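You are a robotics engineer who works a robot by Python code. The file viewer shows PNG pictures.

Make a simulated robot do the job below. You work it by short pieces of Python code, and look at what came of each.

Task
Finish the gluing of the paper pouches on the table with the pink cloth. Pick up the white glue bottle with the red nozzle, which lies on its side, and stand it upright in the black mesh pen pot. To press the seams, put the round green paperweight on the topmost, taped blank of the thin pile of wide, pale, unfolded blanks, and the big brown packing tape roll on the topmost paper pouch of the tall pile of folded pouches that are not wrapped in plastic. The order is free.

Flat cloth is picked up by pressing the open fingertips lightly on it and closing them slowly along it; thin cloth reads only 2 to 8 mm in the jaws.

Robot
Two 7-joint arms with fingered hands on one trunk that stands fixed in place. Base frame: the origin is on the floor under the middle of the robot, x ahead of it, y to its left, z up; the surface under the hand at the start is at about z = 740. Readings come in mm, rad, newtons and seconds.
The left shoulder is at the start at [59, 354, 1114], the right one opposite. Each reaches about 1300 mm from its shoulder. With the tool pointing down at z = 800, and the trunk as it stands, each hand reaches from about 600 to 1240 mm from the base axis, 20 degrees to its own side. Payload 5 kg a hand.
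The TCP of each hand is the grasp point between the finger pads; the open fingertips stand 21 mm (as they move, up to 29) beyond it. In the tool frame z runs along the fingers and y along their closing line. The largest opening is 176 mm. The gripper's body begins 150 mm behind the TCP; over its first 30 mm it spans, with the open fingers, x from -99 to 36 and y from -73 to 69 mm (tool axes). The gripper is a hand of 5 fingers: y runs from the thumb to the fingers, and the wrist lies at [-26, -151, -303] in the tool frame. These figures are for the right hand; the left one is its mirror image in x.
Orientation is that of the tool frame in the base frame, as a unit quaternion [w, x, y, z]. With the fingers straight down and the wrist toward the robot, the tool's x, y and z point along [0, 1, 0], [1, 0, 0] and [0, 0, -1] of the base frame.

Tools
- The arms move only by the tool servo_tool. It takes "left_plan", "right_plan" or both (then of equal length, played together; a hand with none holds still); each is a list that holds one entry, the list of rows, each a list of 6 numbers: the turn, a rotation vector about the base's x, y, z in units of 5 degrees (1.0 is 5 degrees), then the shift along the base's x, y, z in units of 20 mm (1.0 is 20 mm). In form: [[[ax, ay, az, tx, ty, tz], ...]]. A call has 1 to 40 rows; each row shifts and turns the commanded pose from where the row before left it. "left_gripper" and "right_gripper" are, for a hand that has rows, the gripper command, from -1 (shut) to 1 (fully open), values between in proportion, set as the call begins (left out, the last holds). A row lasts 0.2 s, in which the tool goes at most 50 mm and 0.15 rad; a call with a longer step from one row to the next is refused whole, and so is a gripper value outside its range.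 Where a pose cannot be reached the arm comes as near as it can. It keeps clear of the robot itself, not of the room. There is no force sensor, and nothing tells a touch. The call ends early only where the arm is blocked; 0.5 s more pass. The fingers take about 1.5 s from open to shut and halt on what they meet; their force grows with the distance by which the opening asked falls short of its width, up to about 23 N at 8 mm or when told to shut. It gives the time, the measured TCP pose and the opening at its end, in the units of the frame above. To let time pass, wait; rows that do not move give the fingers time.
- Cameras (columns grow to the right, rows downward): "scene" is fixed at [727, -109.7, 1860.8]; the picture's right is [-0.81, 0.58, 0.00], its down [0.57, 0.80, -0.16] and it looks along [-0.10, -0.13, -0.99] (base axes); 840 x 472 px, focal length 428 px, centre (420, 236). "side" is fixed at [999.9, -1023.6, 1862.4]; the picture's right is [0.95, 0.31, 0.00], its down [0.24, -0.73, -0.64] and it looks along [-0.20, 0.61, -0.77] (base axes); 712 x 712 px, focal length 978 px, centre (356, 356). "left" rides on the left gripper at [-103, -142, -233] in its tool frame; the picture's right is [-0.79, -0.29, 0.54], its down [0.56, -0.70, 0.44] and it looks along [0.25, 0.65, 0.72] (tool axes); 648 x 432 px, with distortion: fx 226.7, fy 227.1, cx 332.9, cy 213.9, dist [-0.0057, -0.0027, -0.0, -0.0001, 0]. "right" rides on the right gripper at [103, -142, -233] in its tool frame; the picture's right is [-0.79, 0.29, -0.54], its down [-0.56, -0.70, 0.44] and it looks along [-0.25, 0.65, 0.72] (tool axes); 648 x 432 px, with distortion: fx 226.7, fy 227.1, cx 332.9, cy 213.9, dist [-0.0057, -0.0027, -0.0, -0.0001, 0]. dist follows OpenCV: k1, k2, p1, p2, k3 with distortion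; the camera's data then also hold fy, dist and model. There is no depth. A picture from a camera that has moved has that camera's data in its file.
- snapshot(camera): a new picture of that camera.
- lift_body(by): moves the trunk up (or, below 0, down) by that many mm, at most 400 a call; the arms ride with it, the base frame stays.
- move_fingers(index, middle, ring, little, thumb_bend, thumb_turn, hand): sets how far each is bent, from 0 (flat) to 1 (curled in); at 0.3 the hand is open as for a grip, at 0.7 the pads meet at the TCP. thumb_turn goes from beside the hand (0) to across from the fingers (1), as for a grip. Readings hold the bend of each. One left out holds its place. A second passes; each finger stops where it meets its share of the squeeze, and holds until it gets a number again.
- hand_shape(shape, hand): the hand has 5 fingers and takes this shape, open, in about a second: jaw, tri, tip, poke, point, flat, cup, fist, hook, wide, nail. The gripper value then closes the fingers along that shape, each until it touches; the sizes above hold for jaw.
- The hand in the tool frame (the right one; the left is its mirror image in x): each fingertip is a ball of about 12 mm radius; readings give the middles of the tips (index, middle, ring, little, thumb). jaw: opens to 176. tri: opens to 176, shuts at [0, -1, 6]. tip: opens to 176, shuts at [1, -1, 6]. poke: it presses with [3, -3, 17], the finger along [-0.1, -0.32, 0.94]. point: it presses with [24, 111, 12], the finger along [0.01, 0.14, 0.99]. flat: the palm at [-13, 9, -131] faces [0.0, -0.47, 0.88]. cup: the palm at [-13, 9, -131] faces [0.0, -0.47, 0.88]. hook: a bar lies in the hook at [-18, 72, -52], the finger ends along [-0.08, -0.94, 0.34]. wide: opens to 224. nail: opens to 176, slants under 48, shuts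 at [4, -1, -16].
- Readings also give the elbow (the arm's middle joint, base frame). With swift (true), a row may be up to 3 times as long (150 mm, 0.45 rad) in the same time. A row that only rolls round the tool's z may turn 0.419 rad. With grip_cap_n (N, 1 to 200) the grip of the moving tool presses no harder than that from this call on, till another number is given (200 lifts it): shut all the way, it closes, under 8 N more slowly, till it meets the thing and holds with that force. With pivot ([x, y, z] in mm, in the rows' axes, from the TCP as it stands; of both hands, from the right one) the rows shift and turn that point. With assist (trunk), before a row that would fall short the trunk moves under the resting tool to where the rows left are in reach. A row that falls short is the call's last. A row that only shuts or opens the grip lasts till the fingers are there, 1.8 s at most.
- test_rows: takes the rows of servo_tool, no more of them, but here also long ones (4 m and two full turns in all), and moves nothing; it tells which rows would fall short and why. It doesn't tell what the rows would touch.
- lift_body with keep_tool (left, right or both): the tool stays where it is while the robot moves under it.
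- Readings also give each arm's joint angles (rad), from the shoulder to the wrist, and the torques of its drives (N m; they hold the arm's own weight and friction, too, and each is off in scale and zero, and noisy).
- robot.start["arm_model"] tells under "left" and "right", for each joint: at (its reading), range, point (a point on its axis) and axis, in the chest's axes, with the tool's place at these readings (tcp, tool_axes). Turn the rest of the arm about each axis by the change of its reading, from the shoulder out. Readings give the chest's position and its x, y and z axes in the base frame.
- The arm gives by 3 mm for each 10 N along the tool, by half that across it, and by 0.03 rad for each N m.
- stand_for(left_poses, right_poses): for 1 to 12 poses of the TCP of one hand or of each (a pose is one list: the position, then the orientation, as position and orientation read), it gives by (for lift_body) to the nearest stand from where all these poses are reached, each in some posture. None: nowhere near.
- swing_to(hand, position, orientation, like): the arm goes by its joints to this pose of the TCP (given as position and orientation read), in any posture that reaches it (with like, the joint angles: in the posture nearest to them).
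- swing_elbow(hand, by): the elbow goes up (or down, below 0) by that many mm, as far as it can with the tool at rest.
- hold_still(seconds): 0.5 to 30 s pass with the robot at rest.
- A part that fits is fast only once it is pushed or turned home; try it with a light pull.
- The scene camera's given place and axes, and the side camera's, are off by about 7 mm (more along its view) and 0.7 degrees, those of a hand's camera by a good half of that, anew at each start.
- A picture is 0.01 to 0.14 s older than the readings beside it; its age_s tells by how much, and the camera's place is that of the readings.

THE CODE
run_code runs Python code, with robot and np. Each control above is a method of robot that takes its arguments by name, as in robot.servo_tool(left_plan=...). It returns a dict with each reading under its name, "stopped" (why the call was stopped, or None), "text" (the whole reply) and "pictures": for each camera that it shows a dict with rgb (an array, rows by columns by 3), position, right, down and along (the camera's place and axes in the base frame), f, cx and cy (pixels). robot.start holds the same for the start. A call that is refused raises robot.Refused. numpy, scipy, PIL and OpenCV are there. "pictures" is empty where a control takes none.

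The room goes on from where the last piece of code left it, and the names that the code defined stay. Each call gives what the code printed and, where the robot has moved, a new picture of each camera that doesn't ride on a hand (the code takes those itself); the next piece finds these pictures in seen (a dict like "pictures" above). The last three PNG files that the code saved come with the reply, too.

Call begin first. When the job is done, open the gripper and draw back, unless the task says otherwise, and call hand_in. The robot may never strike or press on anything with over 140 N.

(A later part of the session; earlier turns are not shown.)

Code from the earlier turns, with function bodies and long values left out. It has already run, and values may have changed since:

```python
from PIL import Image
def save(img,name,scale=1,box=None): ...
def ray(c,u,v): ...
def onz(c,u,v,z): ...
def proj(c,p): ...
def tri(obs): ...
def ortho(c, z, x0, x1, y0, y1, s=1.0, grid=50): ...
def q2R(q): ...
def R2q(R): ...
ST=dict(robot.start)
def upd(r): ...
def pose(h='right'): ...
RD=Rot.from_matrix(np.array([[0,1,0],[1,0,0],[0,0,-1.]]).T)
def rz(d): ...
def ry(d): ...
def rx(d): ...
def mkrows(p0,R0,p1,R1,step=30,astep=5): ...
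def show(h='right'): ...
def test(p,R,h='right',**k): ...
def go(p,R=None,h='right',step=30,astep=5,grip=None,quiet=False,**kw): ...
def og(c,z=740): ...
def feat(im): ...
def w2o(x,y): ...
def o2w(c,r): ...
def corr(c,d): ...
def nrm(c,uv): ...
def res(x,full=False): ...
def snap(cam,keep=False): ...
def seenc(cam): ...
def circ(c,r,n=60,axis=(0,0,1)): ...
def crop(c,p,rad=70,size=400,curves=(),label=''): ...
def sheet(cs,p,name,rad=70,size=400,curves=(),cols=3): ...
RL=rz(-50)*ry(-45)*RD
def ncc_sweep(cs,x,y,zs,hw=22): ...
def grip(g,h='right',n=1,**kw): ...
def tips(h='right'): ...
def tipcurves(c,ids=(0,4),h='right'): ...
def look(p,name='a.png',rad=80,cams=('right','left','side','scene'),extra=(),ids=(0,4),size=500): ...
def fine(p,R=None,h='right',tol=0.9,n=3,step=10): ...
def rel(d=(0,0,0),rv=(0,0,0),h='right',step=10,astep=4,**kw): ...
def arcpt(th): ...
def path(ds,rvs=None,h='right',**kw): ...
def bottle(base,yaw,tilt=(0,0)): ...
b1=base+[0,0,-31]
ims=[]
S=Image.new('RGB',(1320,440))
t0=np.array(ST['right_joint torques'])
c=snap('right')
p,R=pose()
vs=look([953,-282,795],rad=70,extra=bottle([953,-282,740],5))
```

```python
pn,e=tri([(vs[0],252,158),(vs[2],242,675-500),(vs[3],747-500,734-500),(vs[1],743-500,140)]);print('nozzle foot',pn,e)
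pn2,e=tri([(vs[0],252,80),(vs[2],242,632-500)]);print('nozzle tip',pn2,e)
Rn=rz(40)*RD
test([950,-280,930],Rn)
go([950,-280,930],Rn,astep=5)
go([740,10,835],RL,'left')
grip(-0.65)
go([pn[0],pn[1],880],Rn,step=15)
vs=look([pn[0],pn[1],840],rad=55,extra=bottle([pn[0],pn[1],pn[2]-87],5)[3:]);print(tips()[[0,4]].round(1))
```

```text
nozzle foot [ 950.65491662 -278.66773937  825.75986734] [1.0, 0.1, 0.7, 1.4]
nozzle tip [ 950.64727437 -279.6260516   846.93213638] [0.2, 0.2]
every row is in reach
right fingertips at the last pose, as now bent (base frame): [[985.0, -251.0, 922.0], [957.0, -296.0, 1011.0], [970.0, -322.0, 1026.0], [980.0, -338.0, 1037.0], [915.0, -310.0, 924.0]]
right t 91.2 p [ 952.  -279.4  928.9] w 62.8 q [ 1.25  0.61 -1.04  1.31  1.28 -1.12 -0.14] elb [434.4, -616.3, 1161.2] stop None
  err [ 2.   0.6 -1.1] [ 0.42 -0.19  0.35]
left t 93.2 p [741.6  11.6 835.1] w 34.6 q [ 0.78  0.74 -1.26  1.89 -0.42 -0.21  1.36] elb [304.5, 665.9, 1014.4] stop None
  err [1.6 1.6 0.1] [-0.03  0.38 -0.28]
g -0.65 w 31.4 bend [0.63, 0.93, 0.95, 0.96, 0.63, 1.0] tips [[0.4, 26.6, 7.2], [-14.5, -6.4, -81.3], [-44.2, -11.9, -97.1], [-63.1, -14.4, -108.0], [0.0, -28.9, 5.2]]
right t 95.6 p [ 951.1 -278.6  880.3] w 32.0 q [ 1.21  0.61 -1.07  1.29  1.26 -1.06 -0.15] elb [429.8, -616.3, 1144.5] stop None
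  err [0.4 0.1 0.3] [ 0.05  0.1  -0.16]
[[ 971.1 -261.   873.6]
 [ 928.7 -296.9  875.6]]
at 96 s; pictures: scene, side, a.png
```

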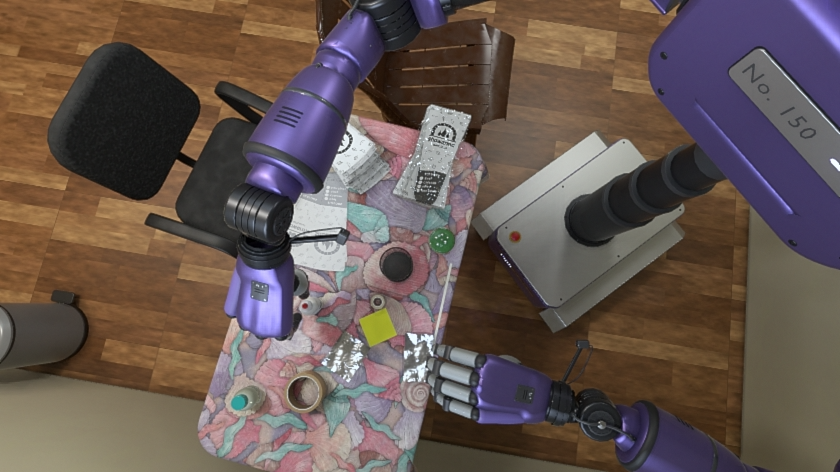

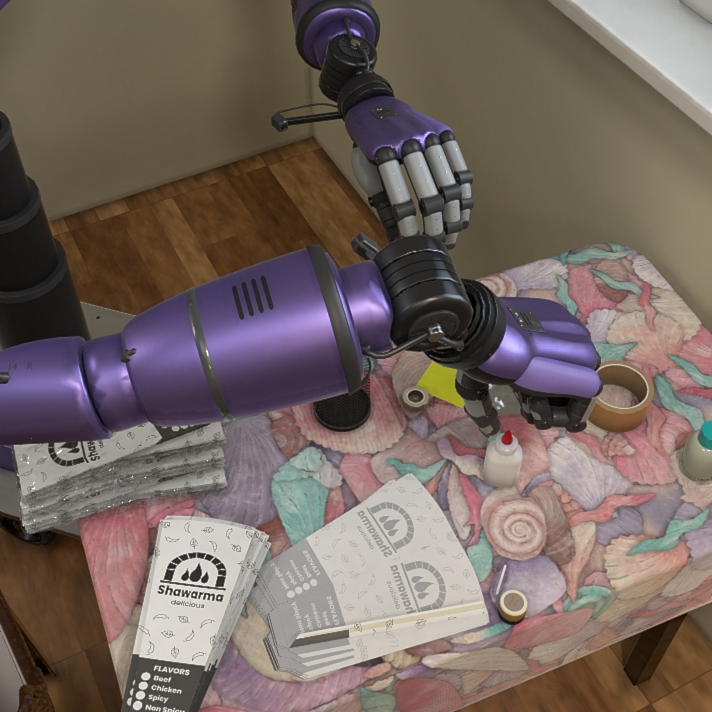

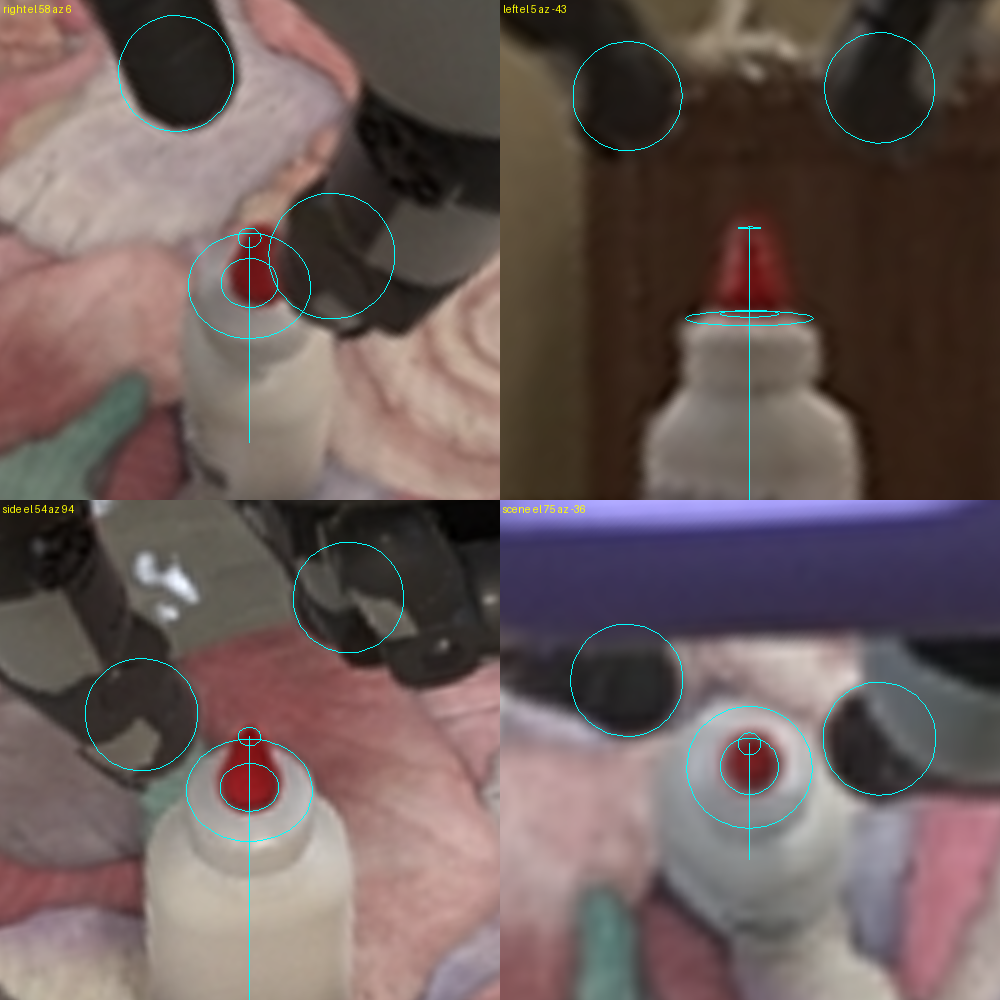

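```python
rel([0.6,-0.2,-28],step=7);rel([0,0,-8],step=3)
grip(-0.78,n=3)
vs=look([pn[0],pn[1],835],rad=45,extra=bottle([pn[0],pn[1]-.5,pn[2]-87],5)[3:]);print(tips()[[0,4]].round(1),tips()[[0,4]].mean(0).round(1))
```

```text
right t 97.4 p [ 950.4 -280.3  851.8] w 32.0 q [ 1.18  0.6  -1.07  1.27  1.25 -1.03 -0.16] elb [426.3, -611.6, 1132.8] stop None
right t 98.4 p [ 951.2 -278.4  843.4] w 32.0 q [ 1.17  0.6  -1.07  1.27  1.24 -1.02 -0.17] elb [426.6, -610.6, 1128.5] stop None
g -0.78 w 17.5 bend [0.65, 0.93, 0.95, 0.96, 0.66, 1.0] tips [[2.0, 21.7, 6.9], [-15.5, -5.8, -82.6], [-44.2, -11.9, -97.1], [-62.4, -14.0, -108.1], [0.2, -22.9, 4.9]]
[[ 966.6 -263.   836.7]
 [ 933.5 -292.9  838.7]] [ 950.  -277.9  837.7]
at 100 s; pictures: scene, side, a.png
```

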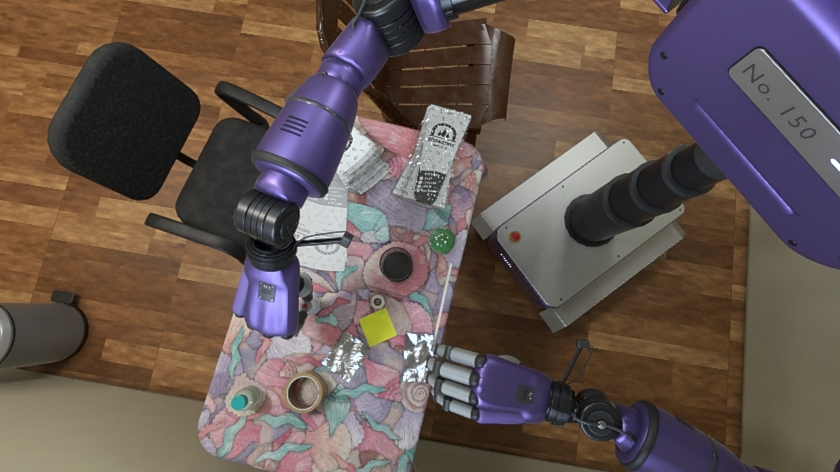

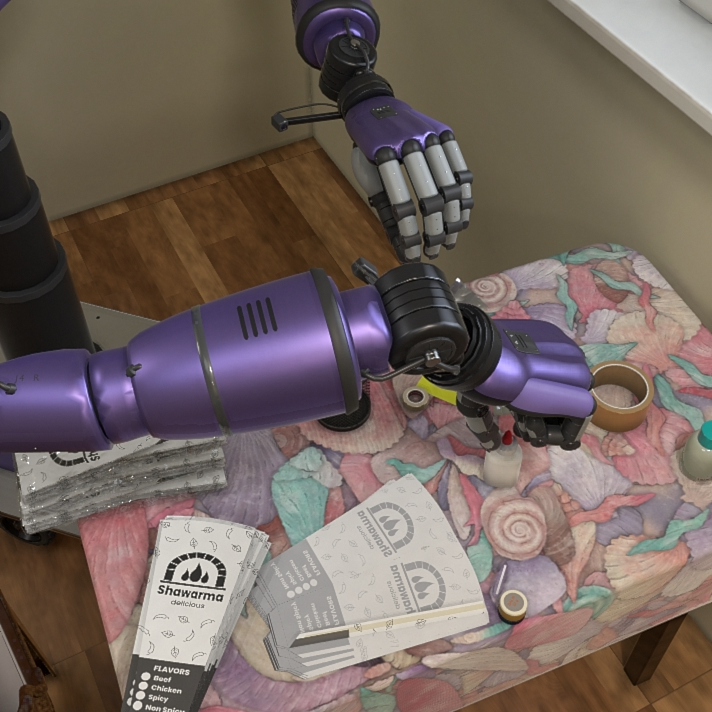

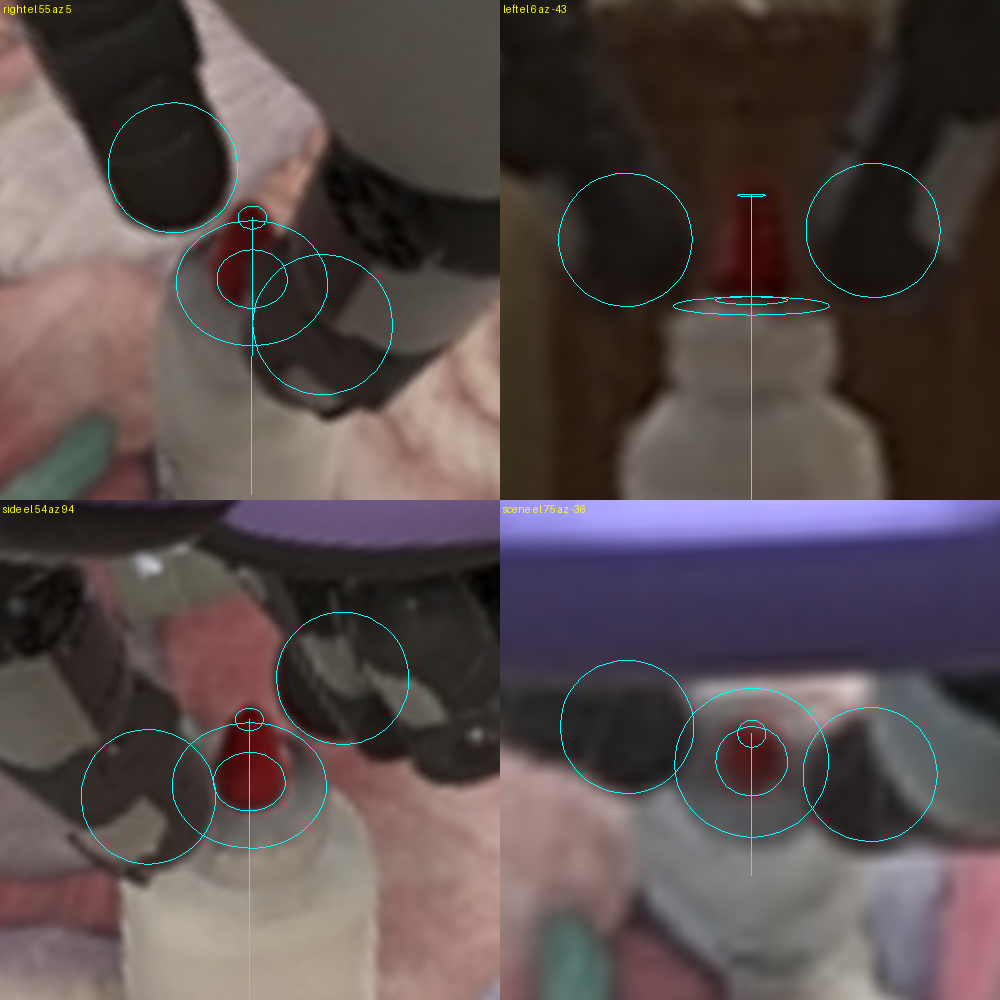

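```python
grip(-1,grip_cap_n=7)
upd(robot.hold_still(seconds=0.8));print(ST['right_width'],ST['right_fingertips'],ST['right_joint torques'])
c0=snap('right');l0=snap('left');pa=pose()[0]
rel([0,0,8],step=2)
upd(robot.hold_still(seconds=1.5));print(ST['right_width'],ST['right_fingertips'],ST['right_joint torques'])
c1=snap('right');l1=snap('left');pb=pose()[0]
S=Image.new('RGB',(1100,1100))
for i,(c,p) in enumerate([(c0,pa),(c1,pb),(l0,pa),(l1,pa)]):
    S.paste(crop(c,p-[0,0,45],70,550,bottle([pn[0],pn[1],pn[2]-87+(8 if i%2 else 0)],5)[::3])[0],((i%2)*550,(i//2)*550))
S.save('a.png')
```

```text
g -1 w 7.0 bend [0.67, 0.96, 0.98, 0.99, 0.68, 1.0] tips [[1.9, 15.7, 7.1], [-15.5, -6.2, -91.5], [-43.1, -11.4, -103.7], [-63.2, -12.9, -114.9], [0.7, -17.7, 4.8]]
6.3 [[1.9, 15.7, 7.1], [-15.2, -3.9, -102.6], [-43.7, -9.7, -114.5], [-65.4, -10.0, -123.2], [0.7, -17.7, 4.8]] [80.59, 10.28, 34.2, 13.98, 0.94, 5.02, 0.3]
right t 103.6 p [ 950.8 -280.4  849.8] w 4.9 q [ 1.18  0.6  -1.07  1.27  1.25 -1.03 -0.16] elb [429.1, -610.1, 1128.8] stop None
4.9 [[2.2, 15.6, 8.3], [-15.6, -3.6, -102.7], [-44.3, -7.9, -113.4], [-65.4, -10.0, -123.2], [0.7, -17.7, 4.8]] [81.26, 9.29, 34.89, 13.91, 0.94, 5.32, 0.39]
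at 105 s; pictures: scene, side, a.png
```

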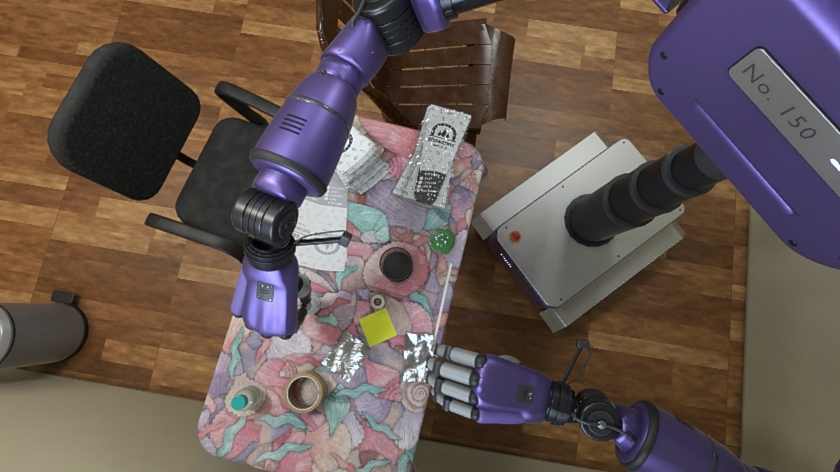

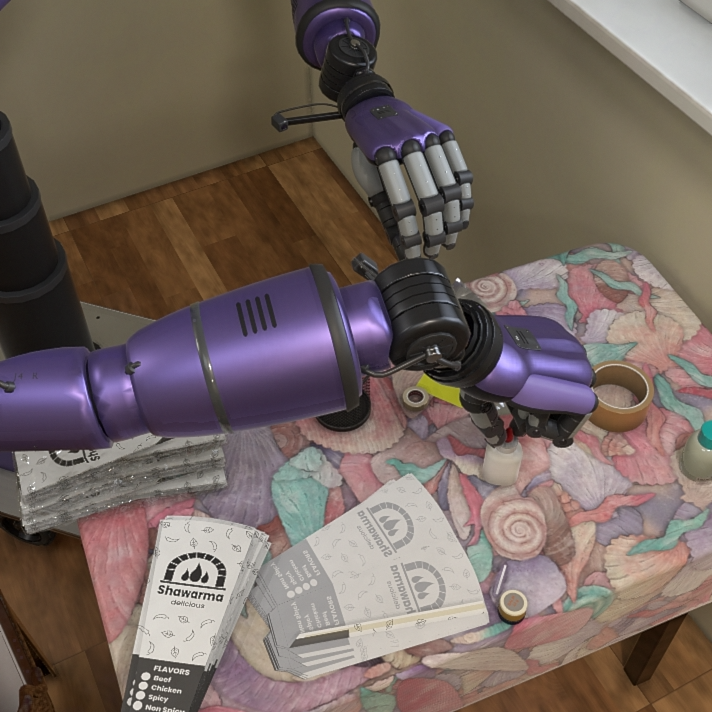

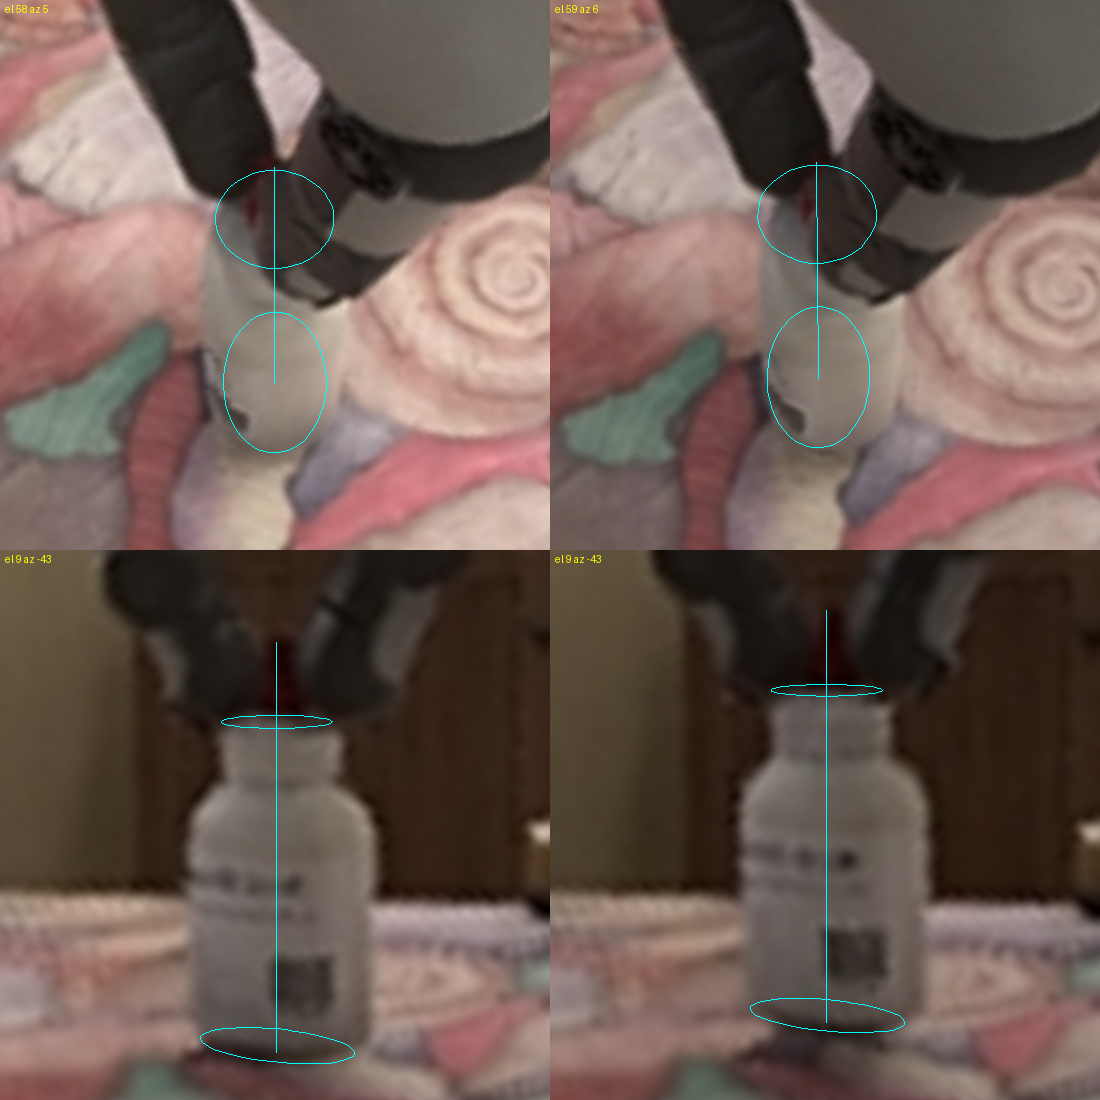

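```python
upd(robot.hold_still(seconds=5));print(ST['right_width'],ST['right_fingertips'])
c2=snap('right');l2=snap('left')
S=Image.new('RGB',(1100,1100))
for i,(c,p) in enumerate([(c1,pb),(c2,pb),(l1,pa),(l2,pa)]):
    S.paste(crop(c,p-[0,0,45],70,550,bottle([pn[0],pn[1],pn[2]-87+8],5)[::3])[0],((i%2)*550,(i//2)*550))
S.save('a.png')
pot=np.array([712.8,-234.8])
test([pot[0],pot[1],960],Rn);test([pot[0],pot[1],845],Rn)
```

```text
4.9 [[2.2, 15.6, 8.3], [-15.6, -3.6, -102.7], [-44.3, -7.9, -113.4], [-65.4, -10.0, -123.2], [0.7, -17.7, 4.8]]
every row is in reach
right fingertips at the last pose, as now bent (base frame): [[723.0, -223.0, 954.0], [720.0, -247.0, 1065.0], [735.0, -272.0, 1076.0], [747.0, -290.0, 1085.0], [699.0, -246.0, 957.0]]
every row is in reach
right fingertips at the last pose, as now bent (base frame): [[723.0, -223.0, 839.0], [720.0, -247.0, 950.0], [735.0, -272.0, 961.0], [747.0, -290.0, 970.0], [699.0, -246.0, 842.0]]
at 110 s; pictures: scene, side, a.png
```

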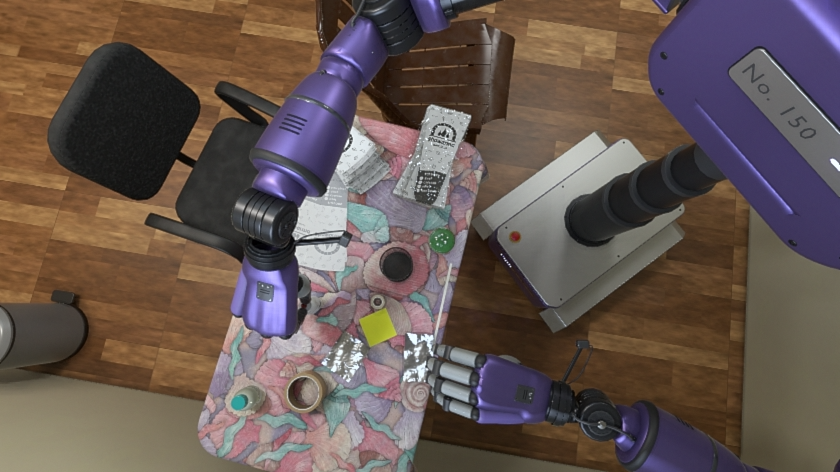

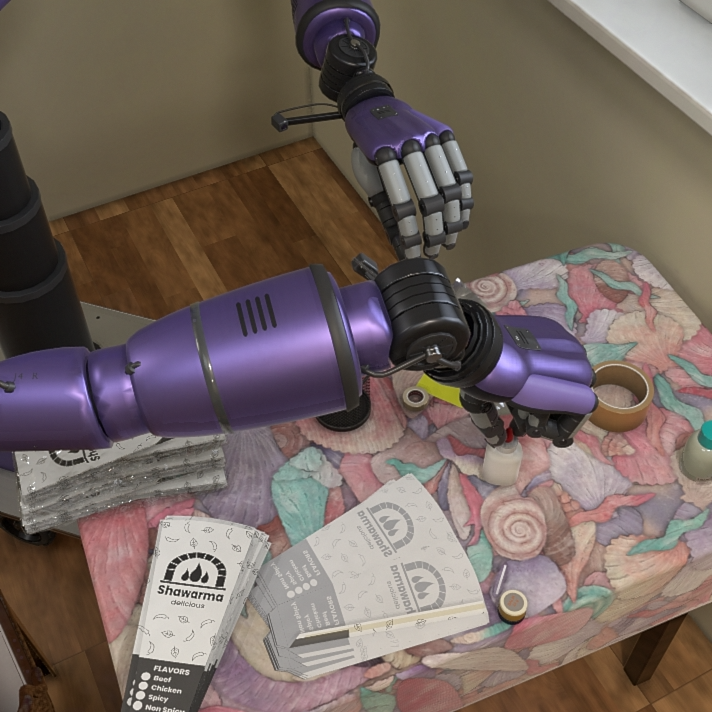

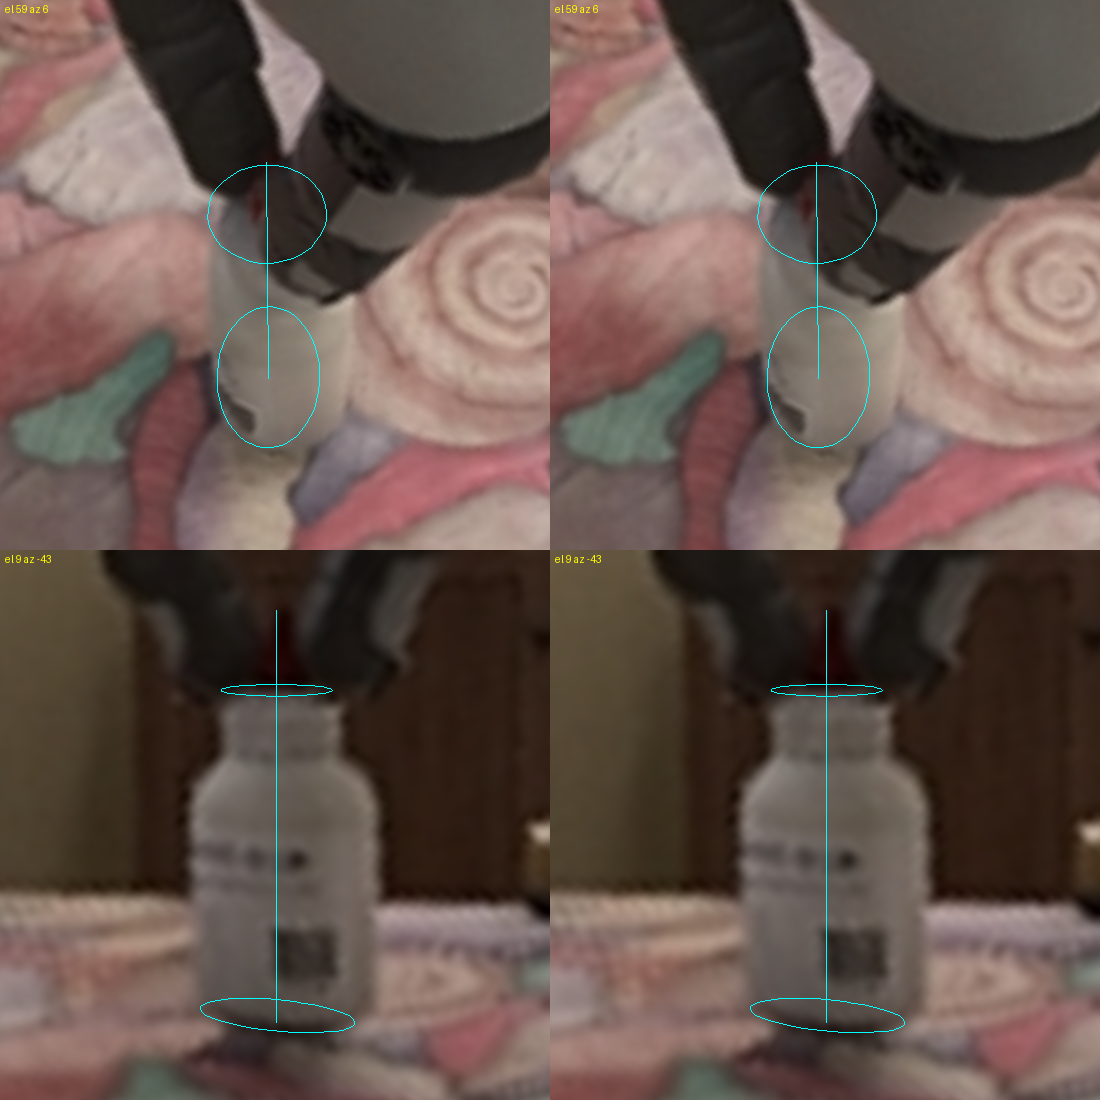

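```python
def smooth(d,n,rv=(0,0,0),h='right',**kw):
    s=(1-np.cos(np.linspace(0,np.pi,n+1)))/2;w=np.diff(s)[:,None]
    return path(w*np.array(d,float),w*np.array(rv,float),h,**kw)
p=pose()[0]
smooth([-30,5,962-p[2]],14)
p=pose()[0];print(ST['right_width'])
smooth([pot[0]+.8-p[0],pot[1]+.6-p[1],0],22)
p=pose()[0]
potc=[circ([pot[0],pot[1],834],39.5),circ([pot[0],pot[1],744],39.5)]
vs=look([pot[0],pot[1],870],rad=110,extra=potc+bottle([p[0],p[1],p[2]-104],5)[::3]);print(ST['right_width'])
```

```text
right t 113.3 p [ 920.5 -274.   963. ] w 4.8 q [ 1.27  0.66 -1.04  1.43  1.27 -1.17 -0.05] elb [426.7, -633.7, 1171.7] stop None
4.8
right t 118.1 p [ 714.4 -235.3  964.2] w 5.6 q [ 1.16  0.89 -1.04  2.04  1.15 -1.23  0.36] elb [345.0, -721.1, 1161.2] stop None
5.6
at 119 s; pictures: scene, side, a.png
```

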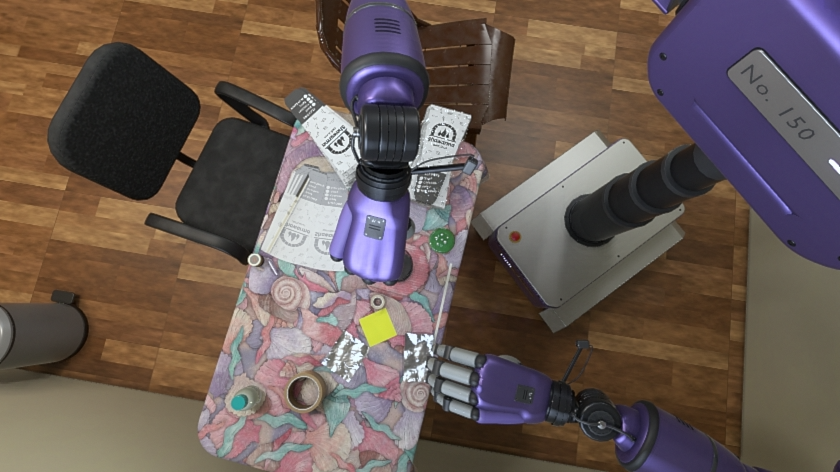

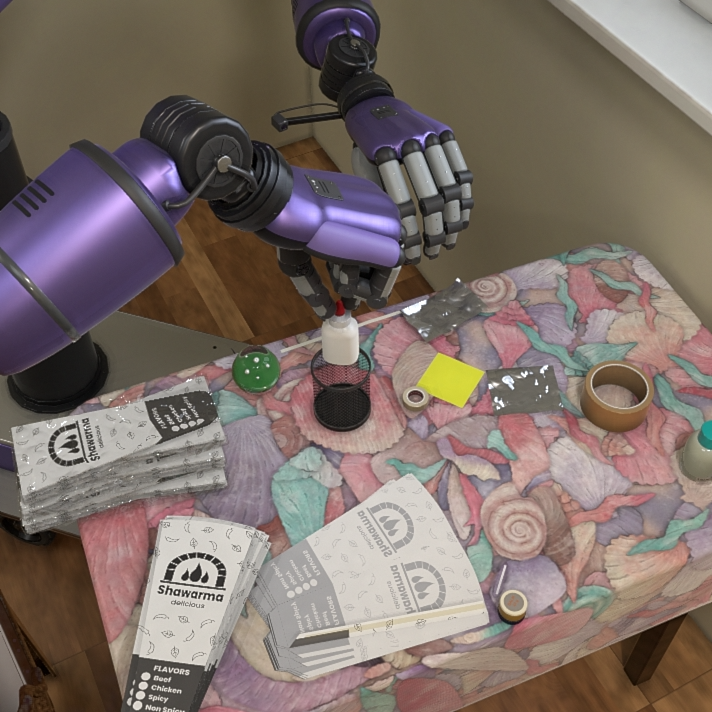

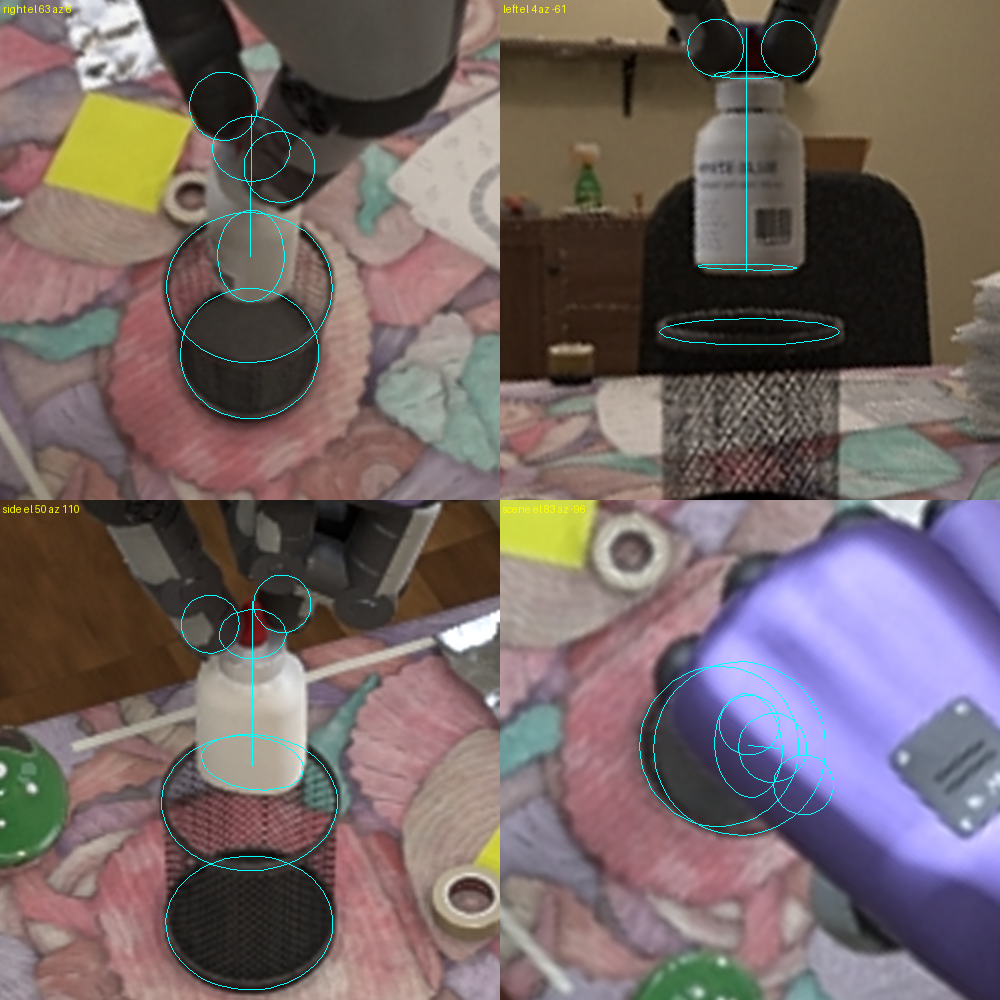

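```python
smooth([0,0.8,-100],18)
p=pose()[0]
vs=look([pot[0],pot[1],825],rad=75,cams=('right','left','side'),extra=potc[:1]);print(ST['right_width'],ST['right_joint torques'])
```

```text
right t 122.4 p [ 715.1 -233.6  864.9] w 6.0 q [ 1.03  0.88 -1.1   2.    1.02 -1.09  0.35] elb [327.3, -718.9, 1123.0] stop None
6.0 [59.43, 12.98, 36.01, 11.47, -1.39, 5.05, 0.4]
at 123 s; pictures: scene, side, a.png
```

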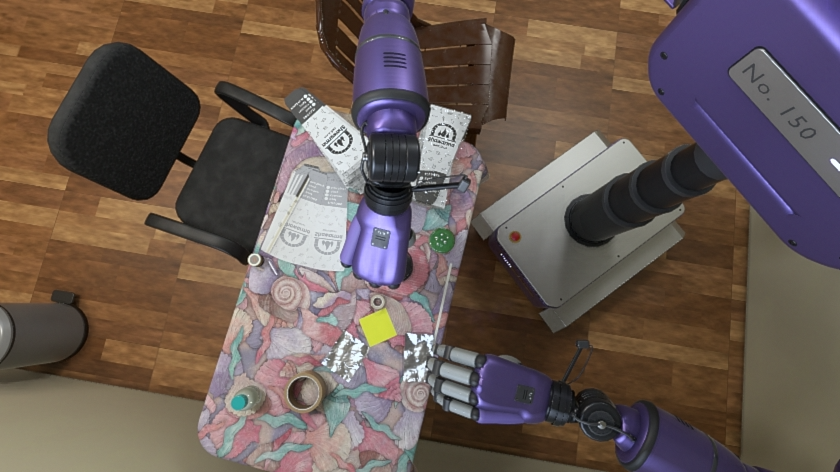

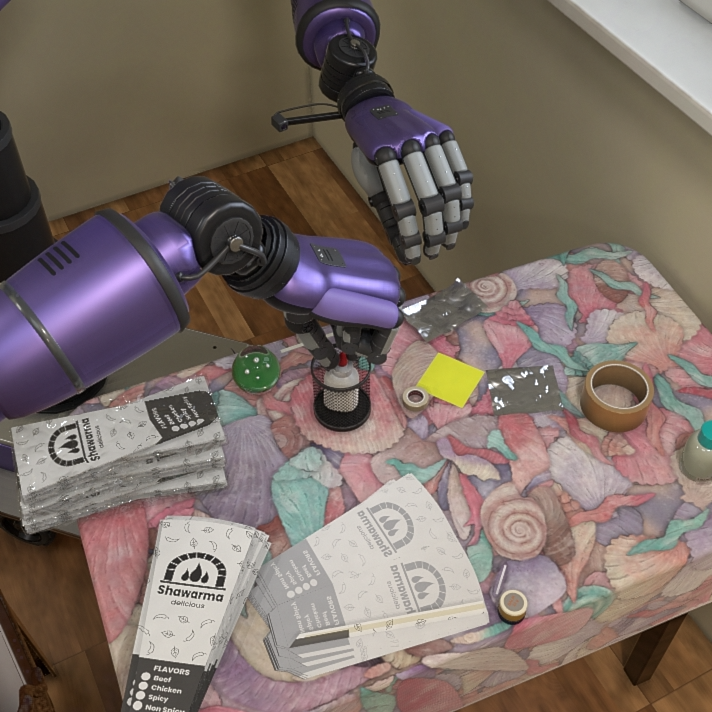

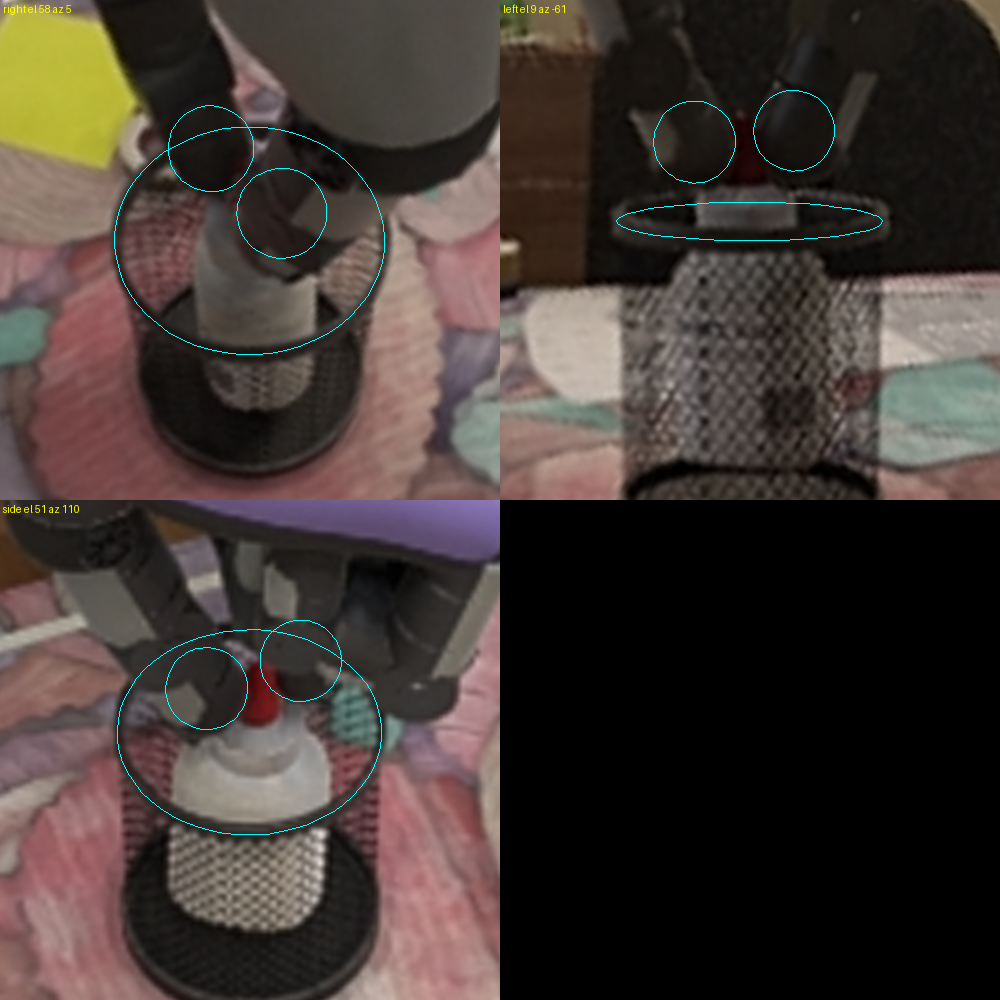

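```python
rel([0,0,-12],step=3);upd(robot.hold_still(seconds=0.5))
t0=np.array(ST['right_joint torques']);print(t0)
def probe(dz,n,thr=1.8,zmin=0):
    global t0
    for i in range(n):
        rel([0,0,dz],step=1);upd(robot.hold_still(seconds=0.5))
        d=np.array(ST['right_joint torques'])-t0;print('   dT',d.round(2),ST['right_fingertips'][0],ST['right_fingertips'][4])
        if d[0]<-thr or pose()[0][2]<zmin:break
probe(-2,4)
vs=look([pot[0],pot[1],800],rad=80,cams=('right','left','side'),extra=potc[:1])
```

```text
right t 124.0 p [ 714.7 -234.5  852.4] w 6.0 q [ 1.02  0.88 -1.1   1.99  1.01 -1.08  0.34] elb [324.3, -717.1, 1120.1] stop None
[58.61 13.58 36.74 12.54 -1.39  5.08  0.39]
right t 125.2 p [ 713.1 -234.   849.7] w 6.0 q [ 1.01  0.88 -1.11  2.    1.   -1.08  0.35] elb [324.6, -716.8, 1118.4] stop None
   dT [ 0.33 -0.66 -1.12  0.29  0.05 -0.13 -0.12] [2.4, 14.2, 7.2] [-0.3, -16.2, 4.6]
right t 126.5 p [ 713.5 -232.9  848.5] w 6.0 q [ 1.01  0.88 -1.11  2.    1.   -1.08  0.35] elb [320.8, -720.3, 1113.6] stop None
   dT [-1.84 -0.09 -2.17 -1.06  0.01 -0.3  -0.13] [2.4, 14.2, 7.2] [-0.3, -16.2, 4.6]
at 127 s; pictures: scene, side, a.png
```

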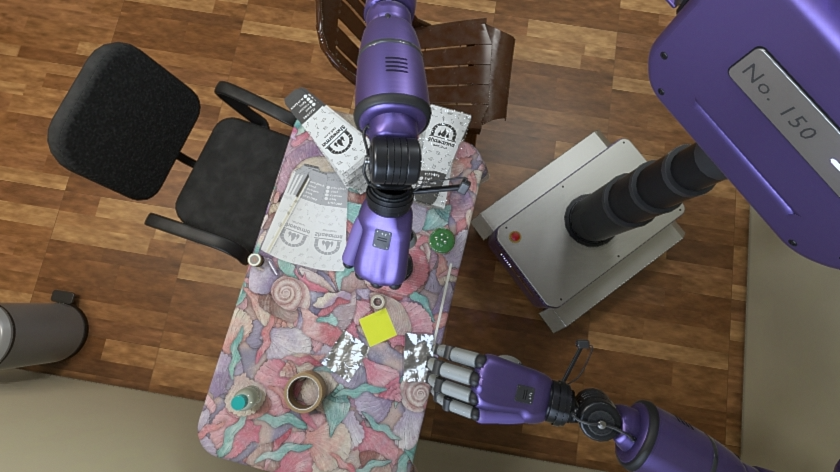

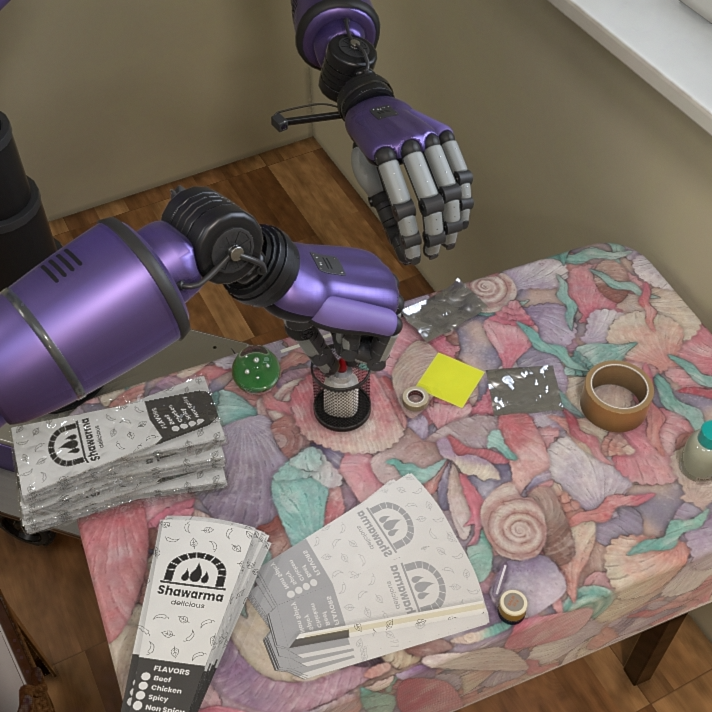

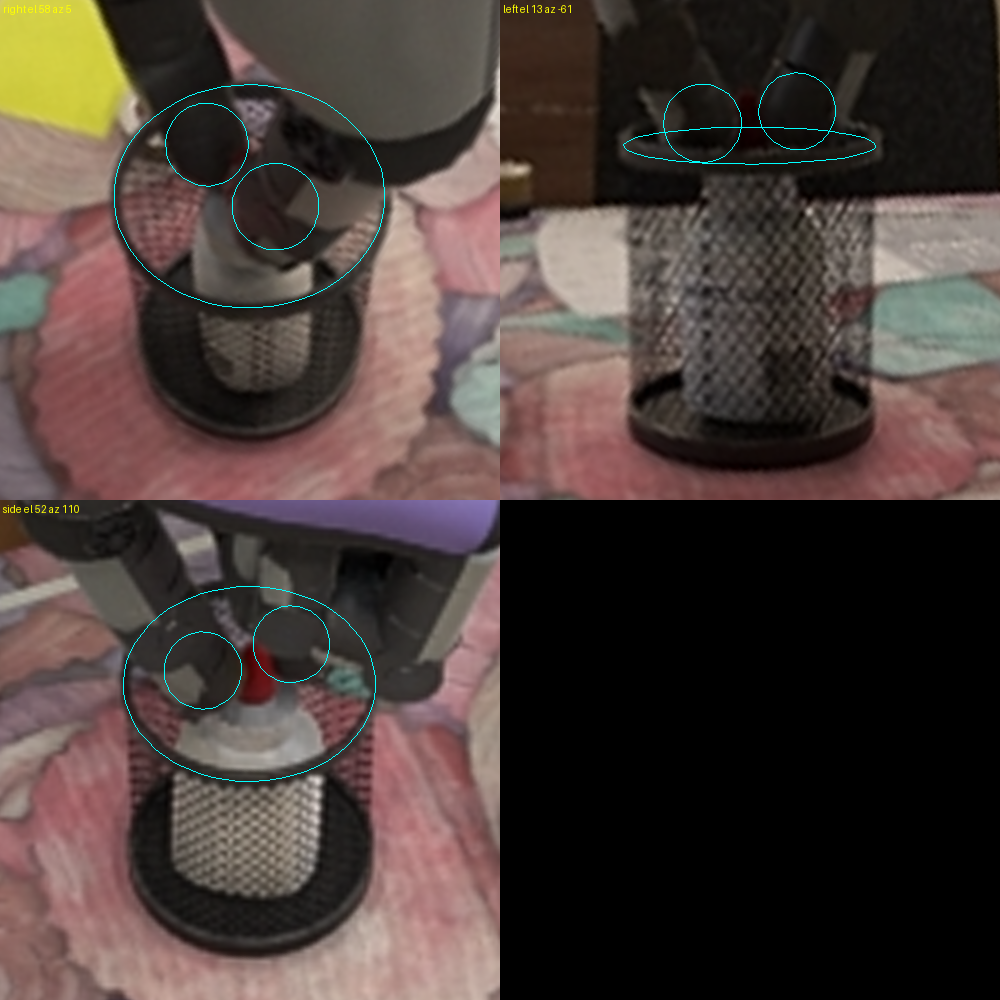

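```python
probe(-1.5,1)
```

```text
right t 128.1 p [ 713.8 -234.4  849.3] w 6.0 q [ 1.01  0.88 -1.11  1.99  1.   -1.08  0.34] elb [320.8, -720.3, 1113.6] stop None
   dT [-2.55  0.29 -2.92 -0.31 -0.12 -0.32 -0.03] [2.4, 14.2, 7.2] [-0.3, -16.2, 4.6]
at 129 s; pictures: scene, side
```

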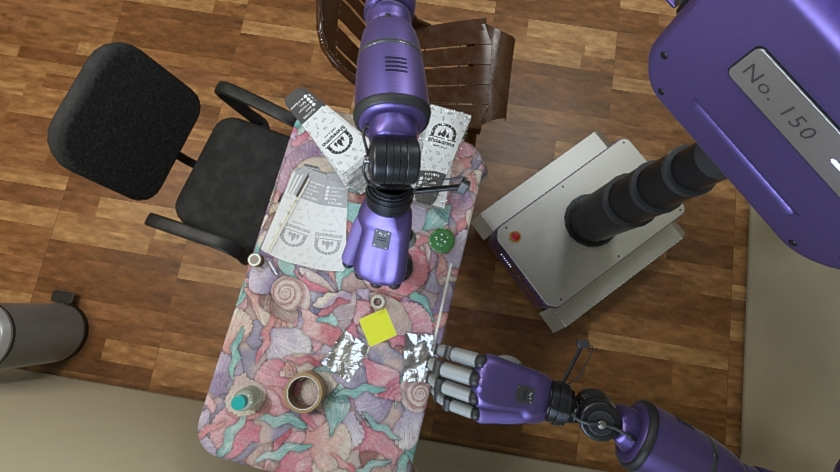

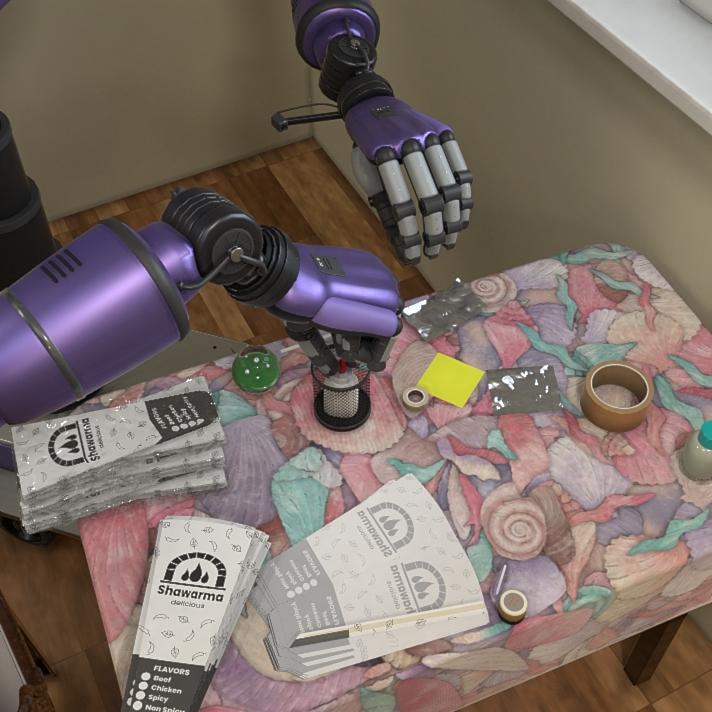

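```python
rel([0,0,1],step=1)
grip(-0.83,n=4)
rel([0,0,12],step=3)
rel([0,0,70],step=12)
vs=look([pot[0],pot[1],800],rad=80,cams=('right','left','side','scene'),extra=potc[:1])
```

```text
right t 129.1 p [ 714.  -234.   849.4] w 6.0 q [ 1.01  0.88 -1.11  1.99  1.   -1.08  0.35] elb [320.8, -720.3, 1113.6] stop None
g -0.83 w 11.4 bend [0.66, 1.0, 1.0, 1.0, 0.67, 1.0] tips [[0.4, 19.5, 7.5], [-15.6, -3.6, -102.7], [-44.0, -7.2, -114.3], [-65.4, -10.0, -123.2], [0.3, -21.5, 6.6]]
right t 132.0 p [ 713.6 -234.7  860.2] w 13.3 q [ 1.02  0.88 -1.1   2.    1.02 -1.09  0.35] elb [325.5, -719.9, 1116.6] stop None
right t 133.7 p [ 714.6 -231.4  928. ] w 13.3 q [ 1.11  0.88 -1.07  2.03  1.1  -1.18  0.36] elb [335.2, -719.9, 1146.8] stop None
at 134 s; pictures: scene, side, a.png
```

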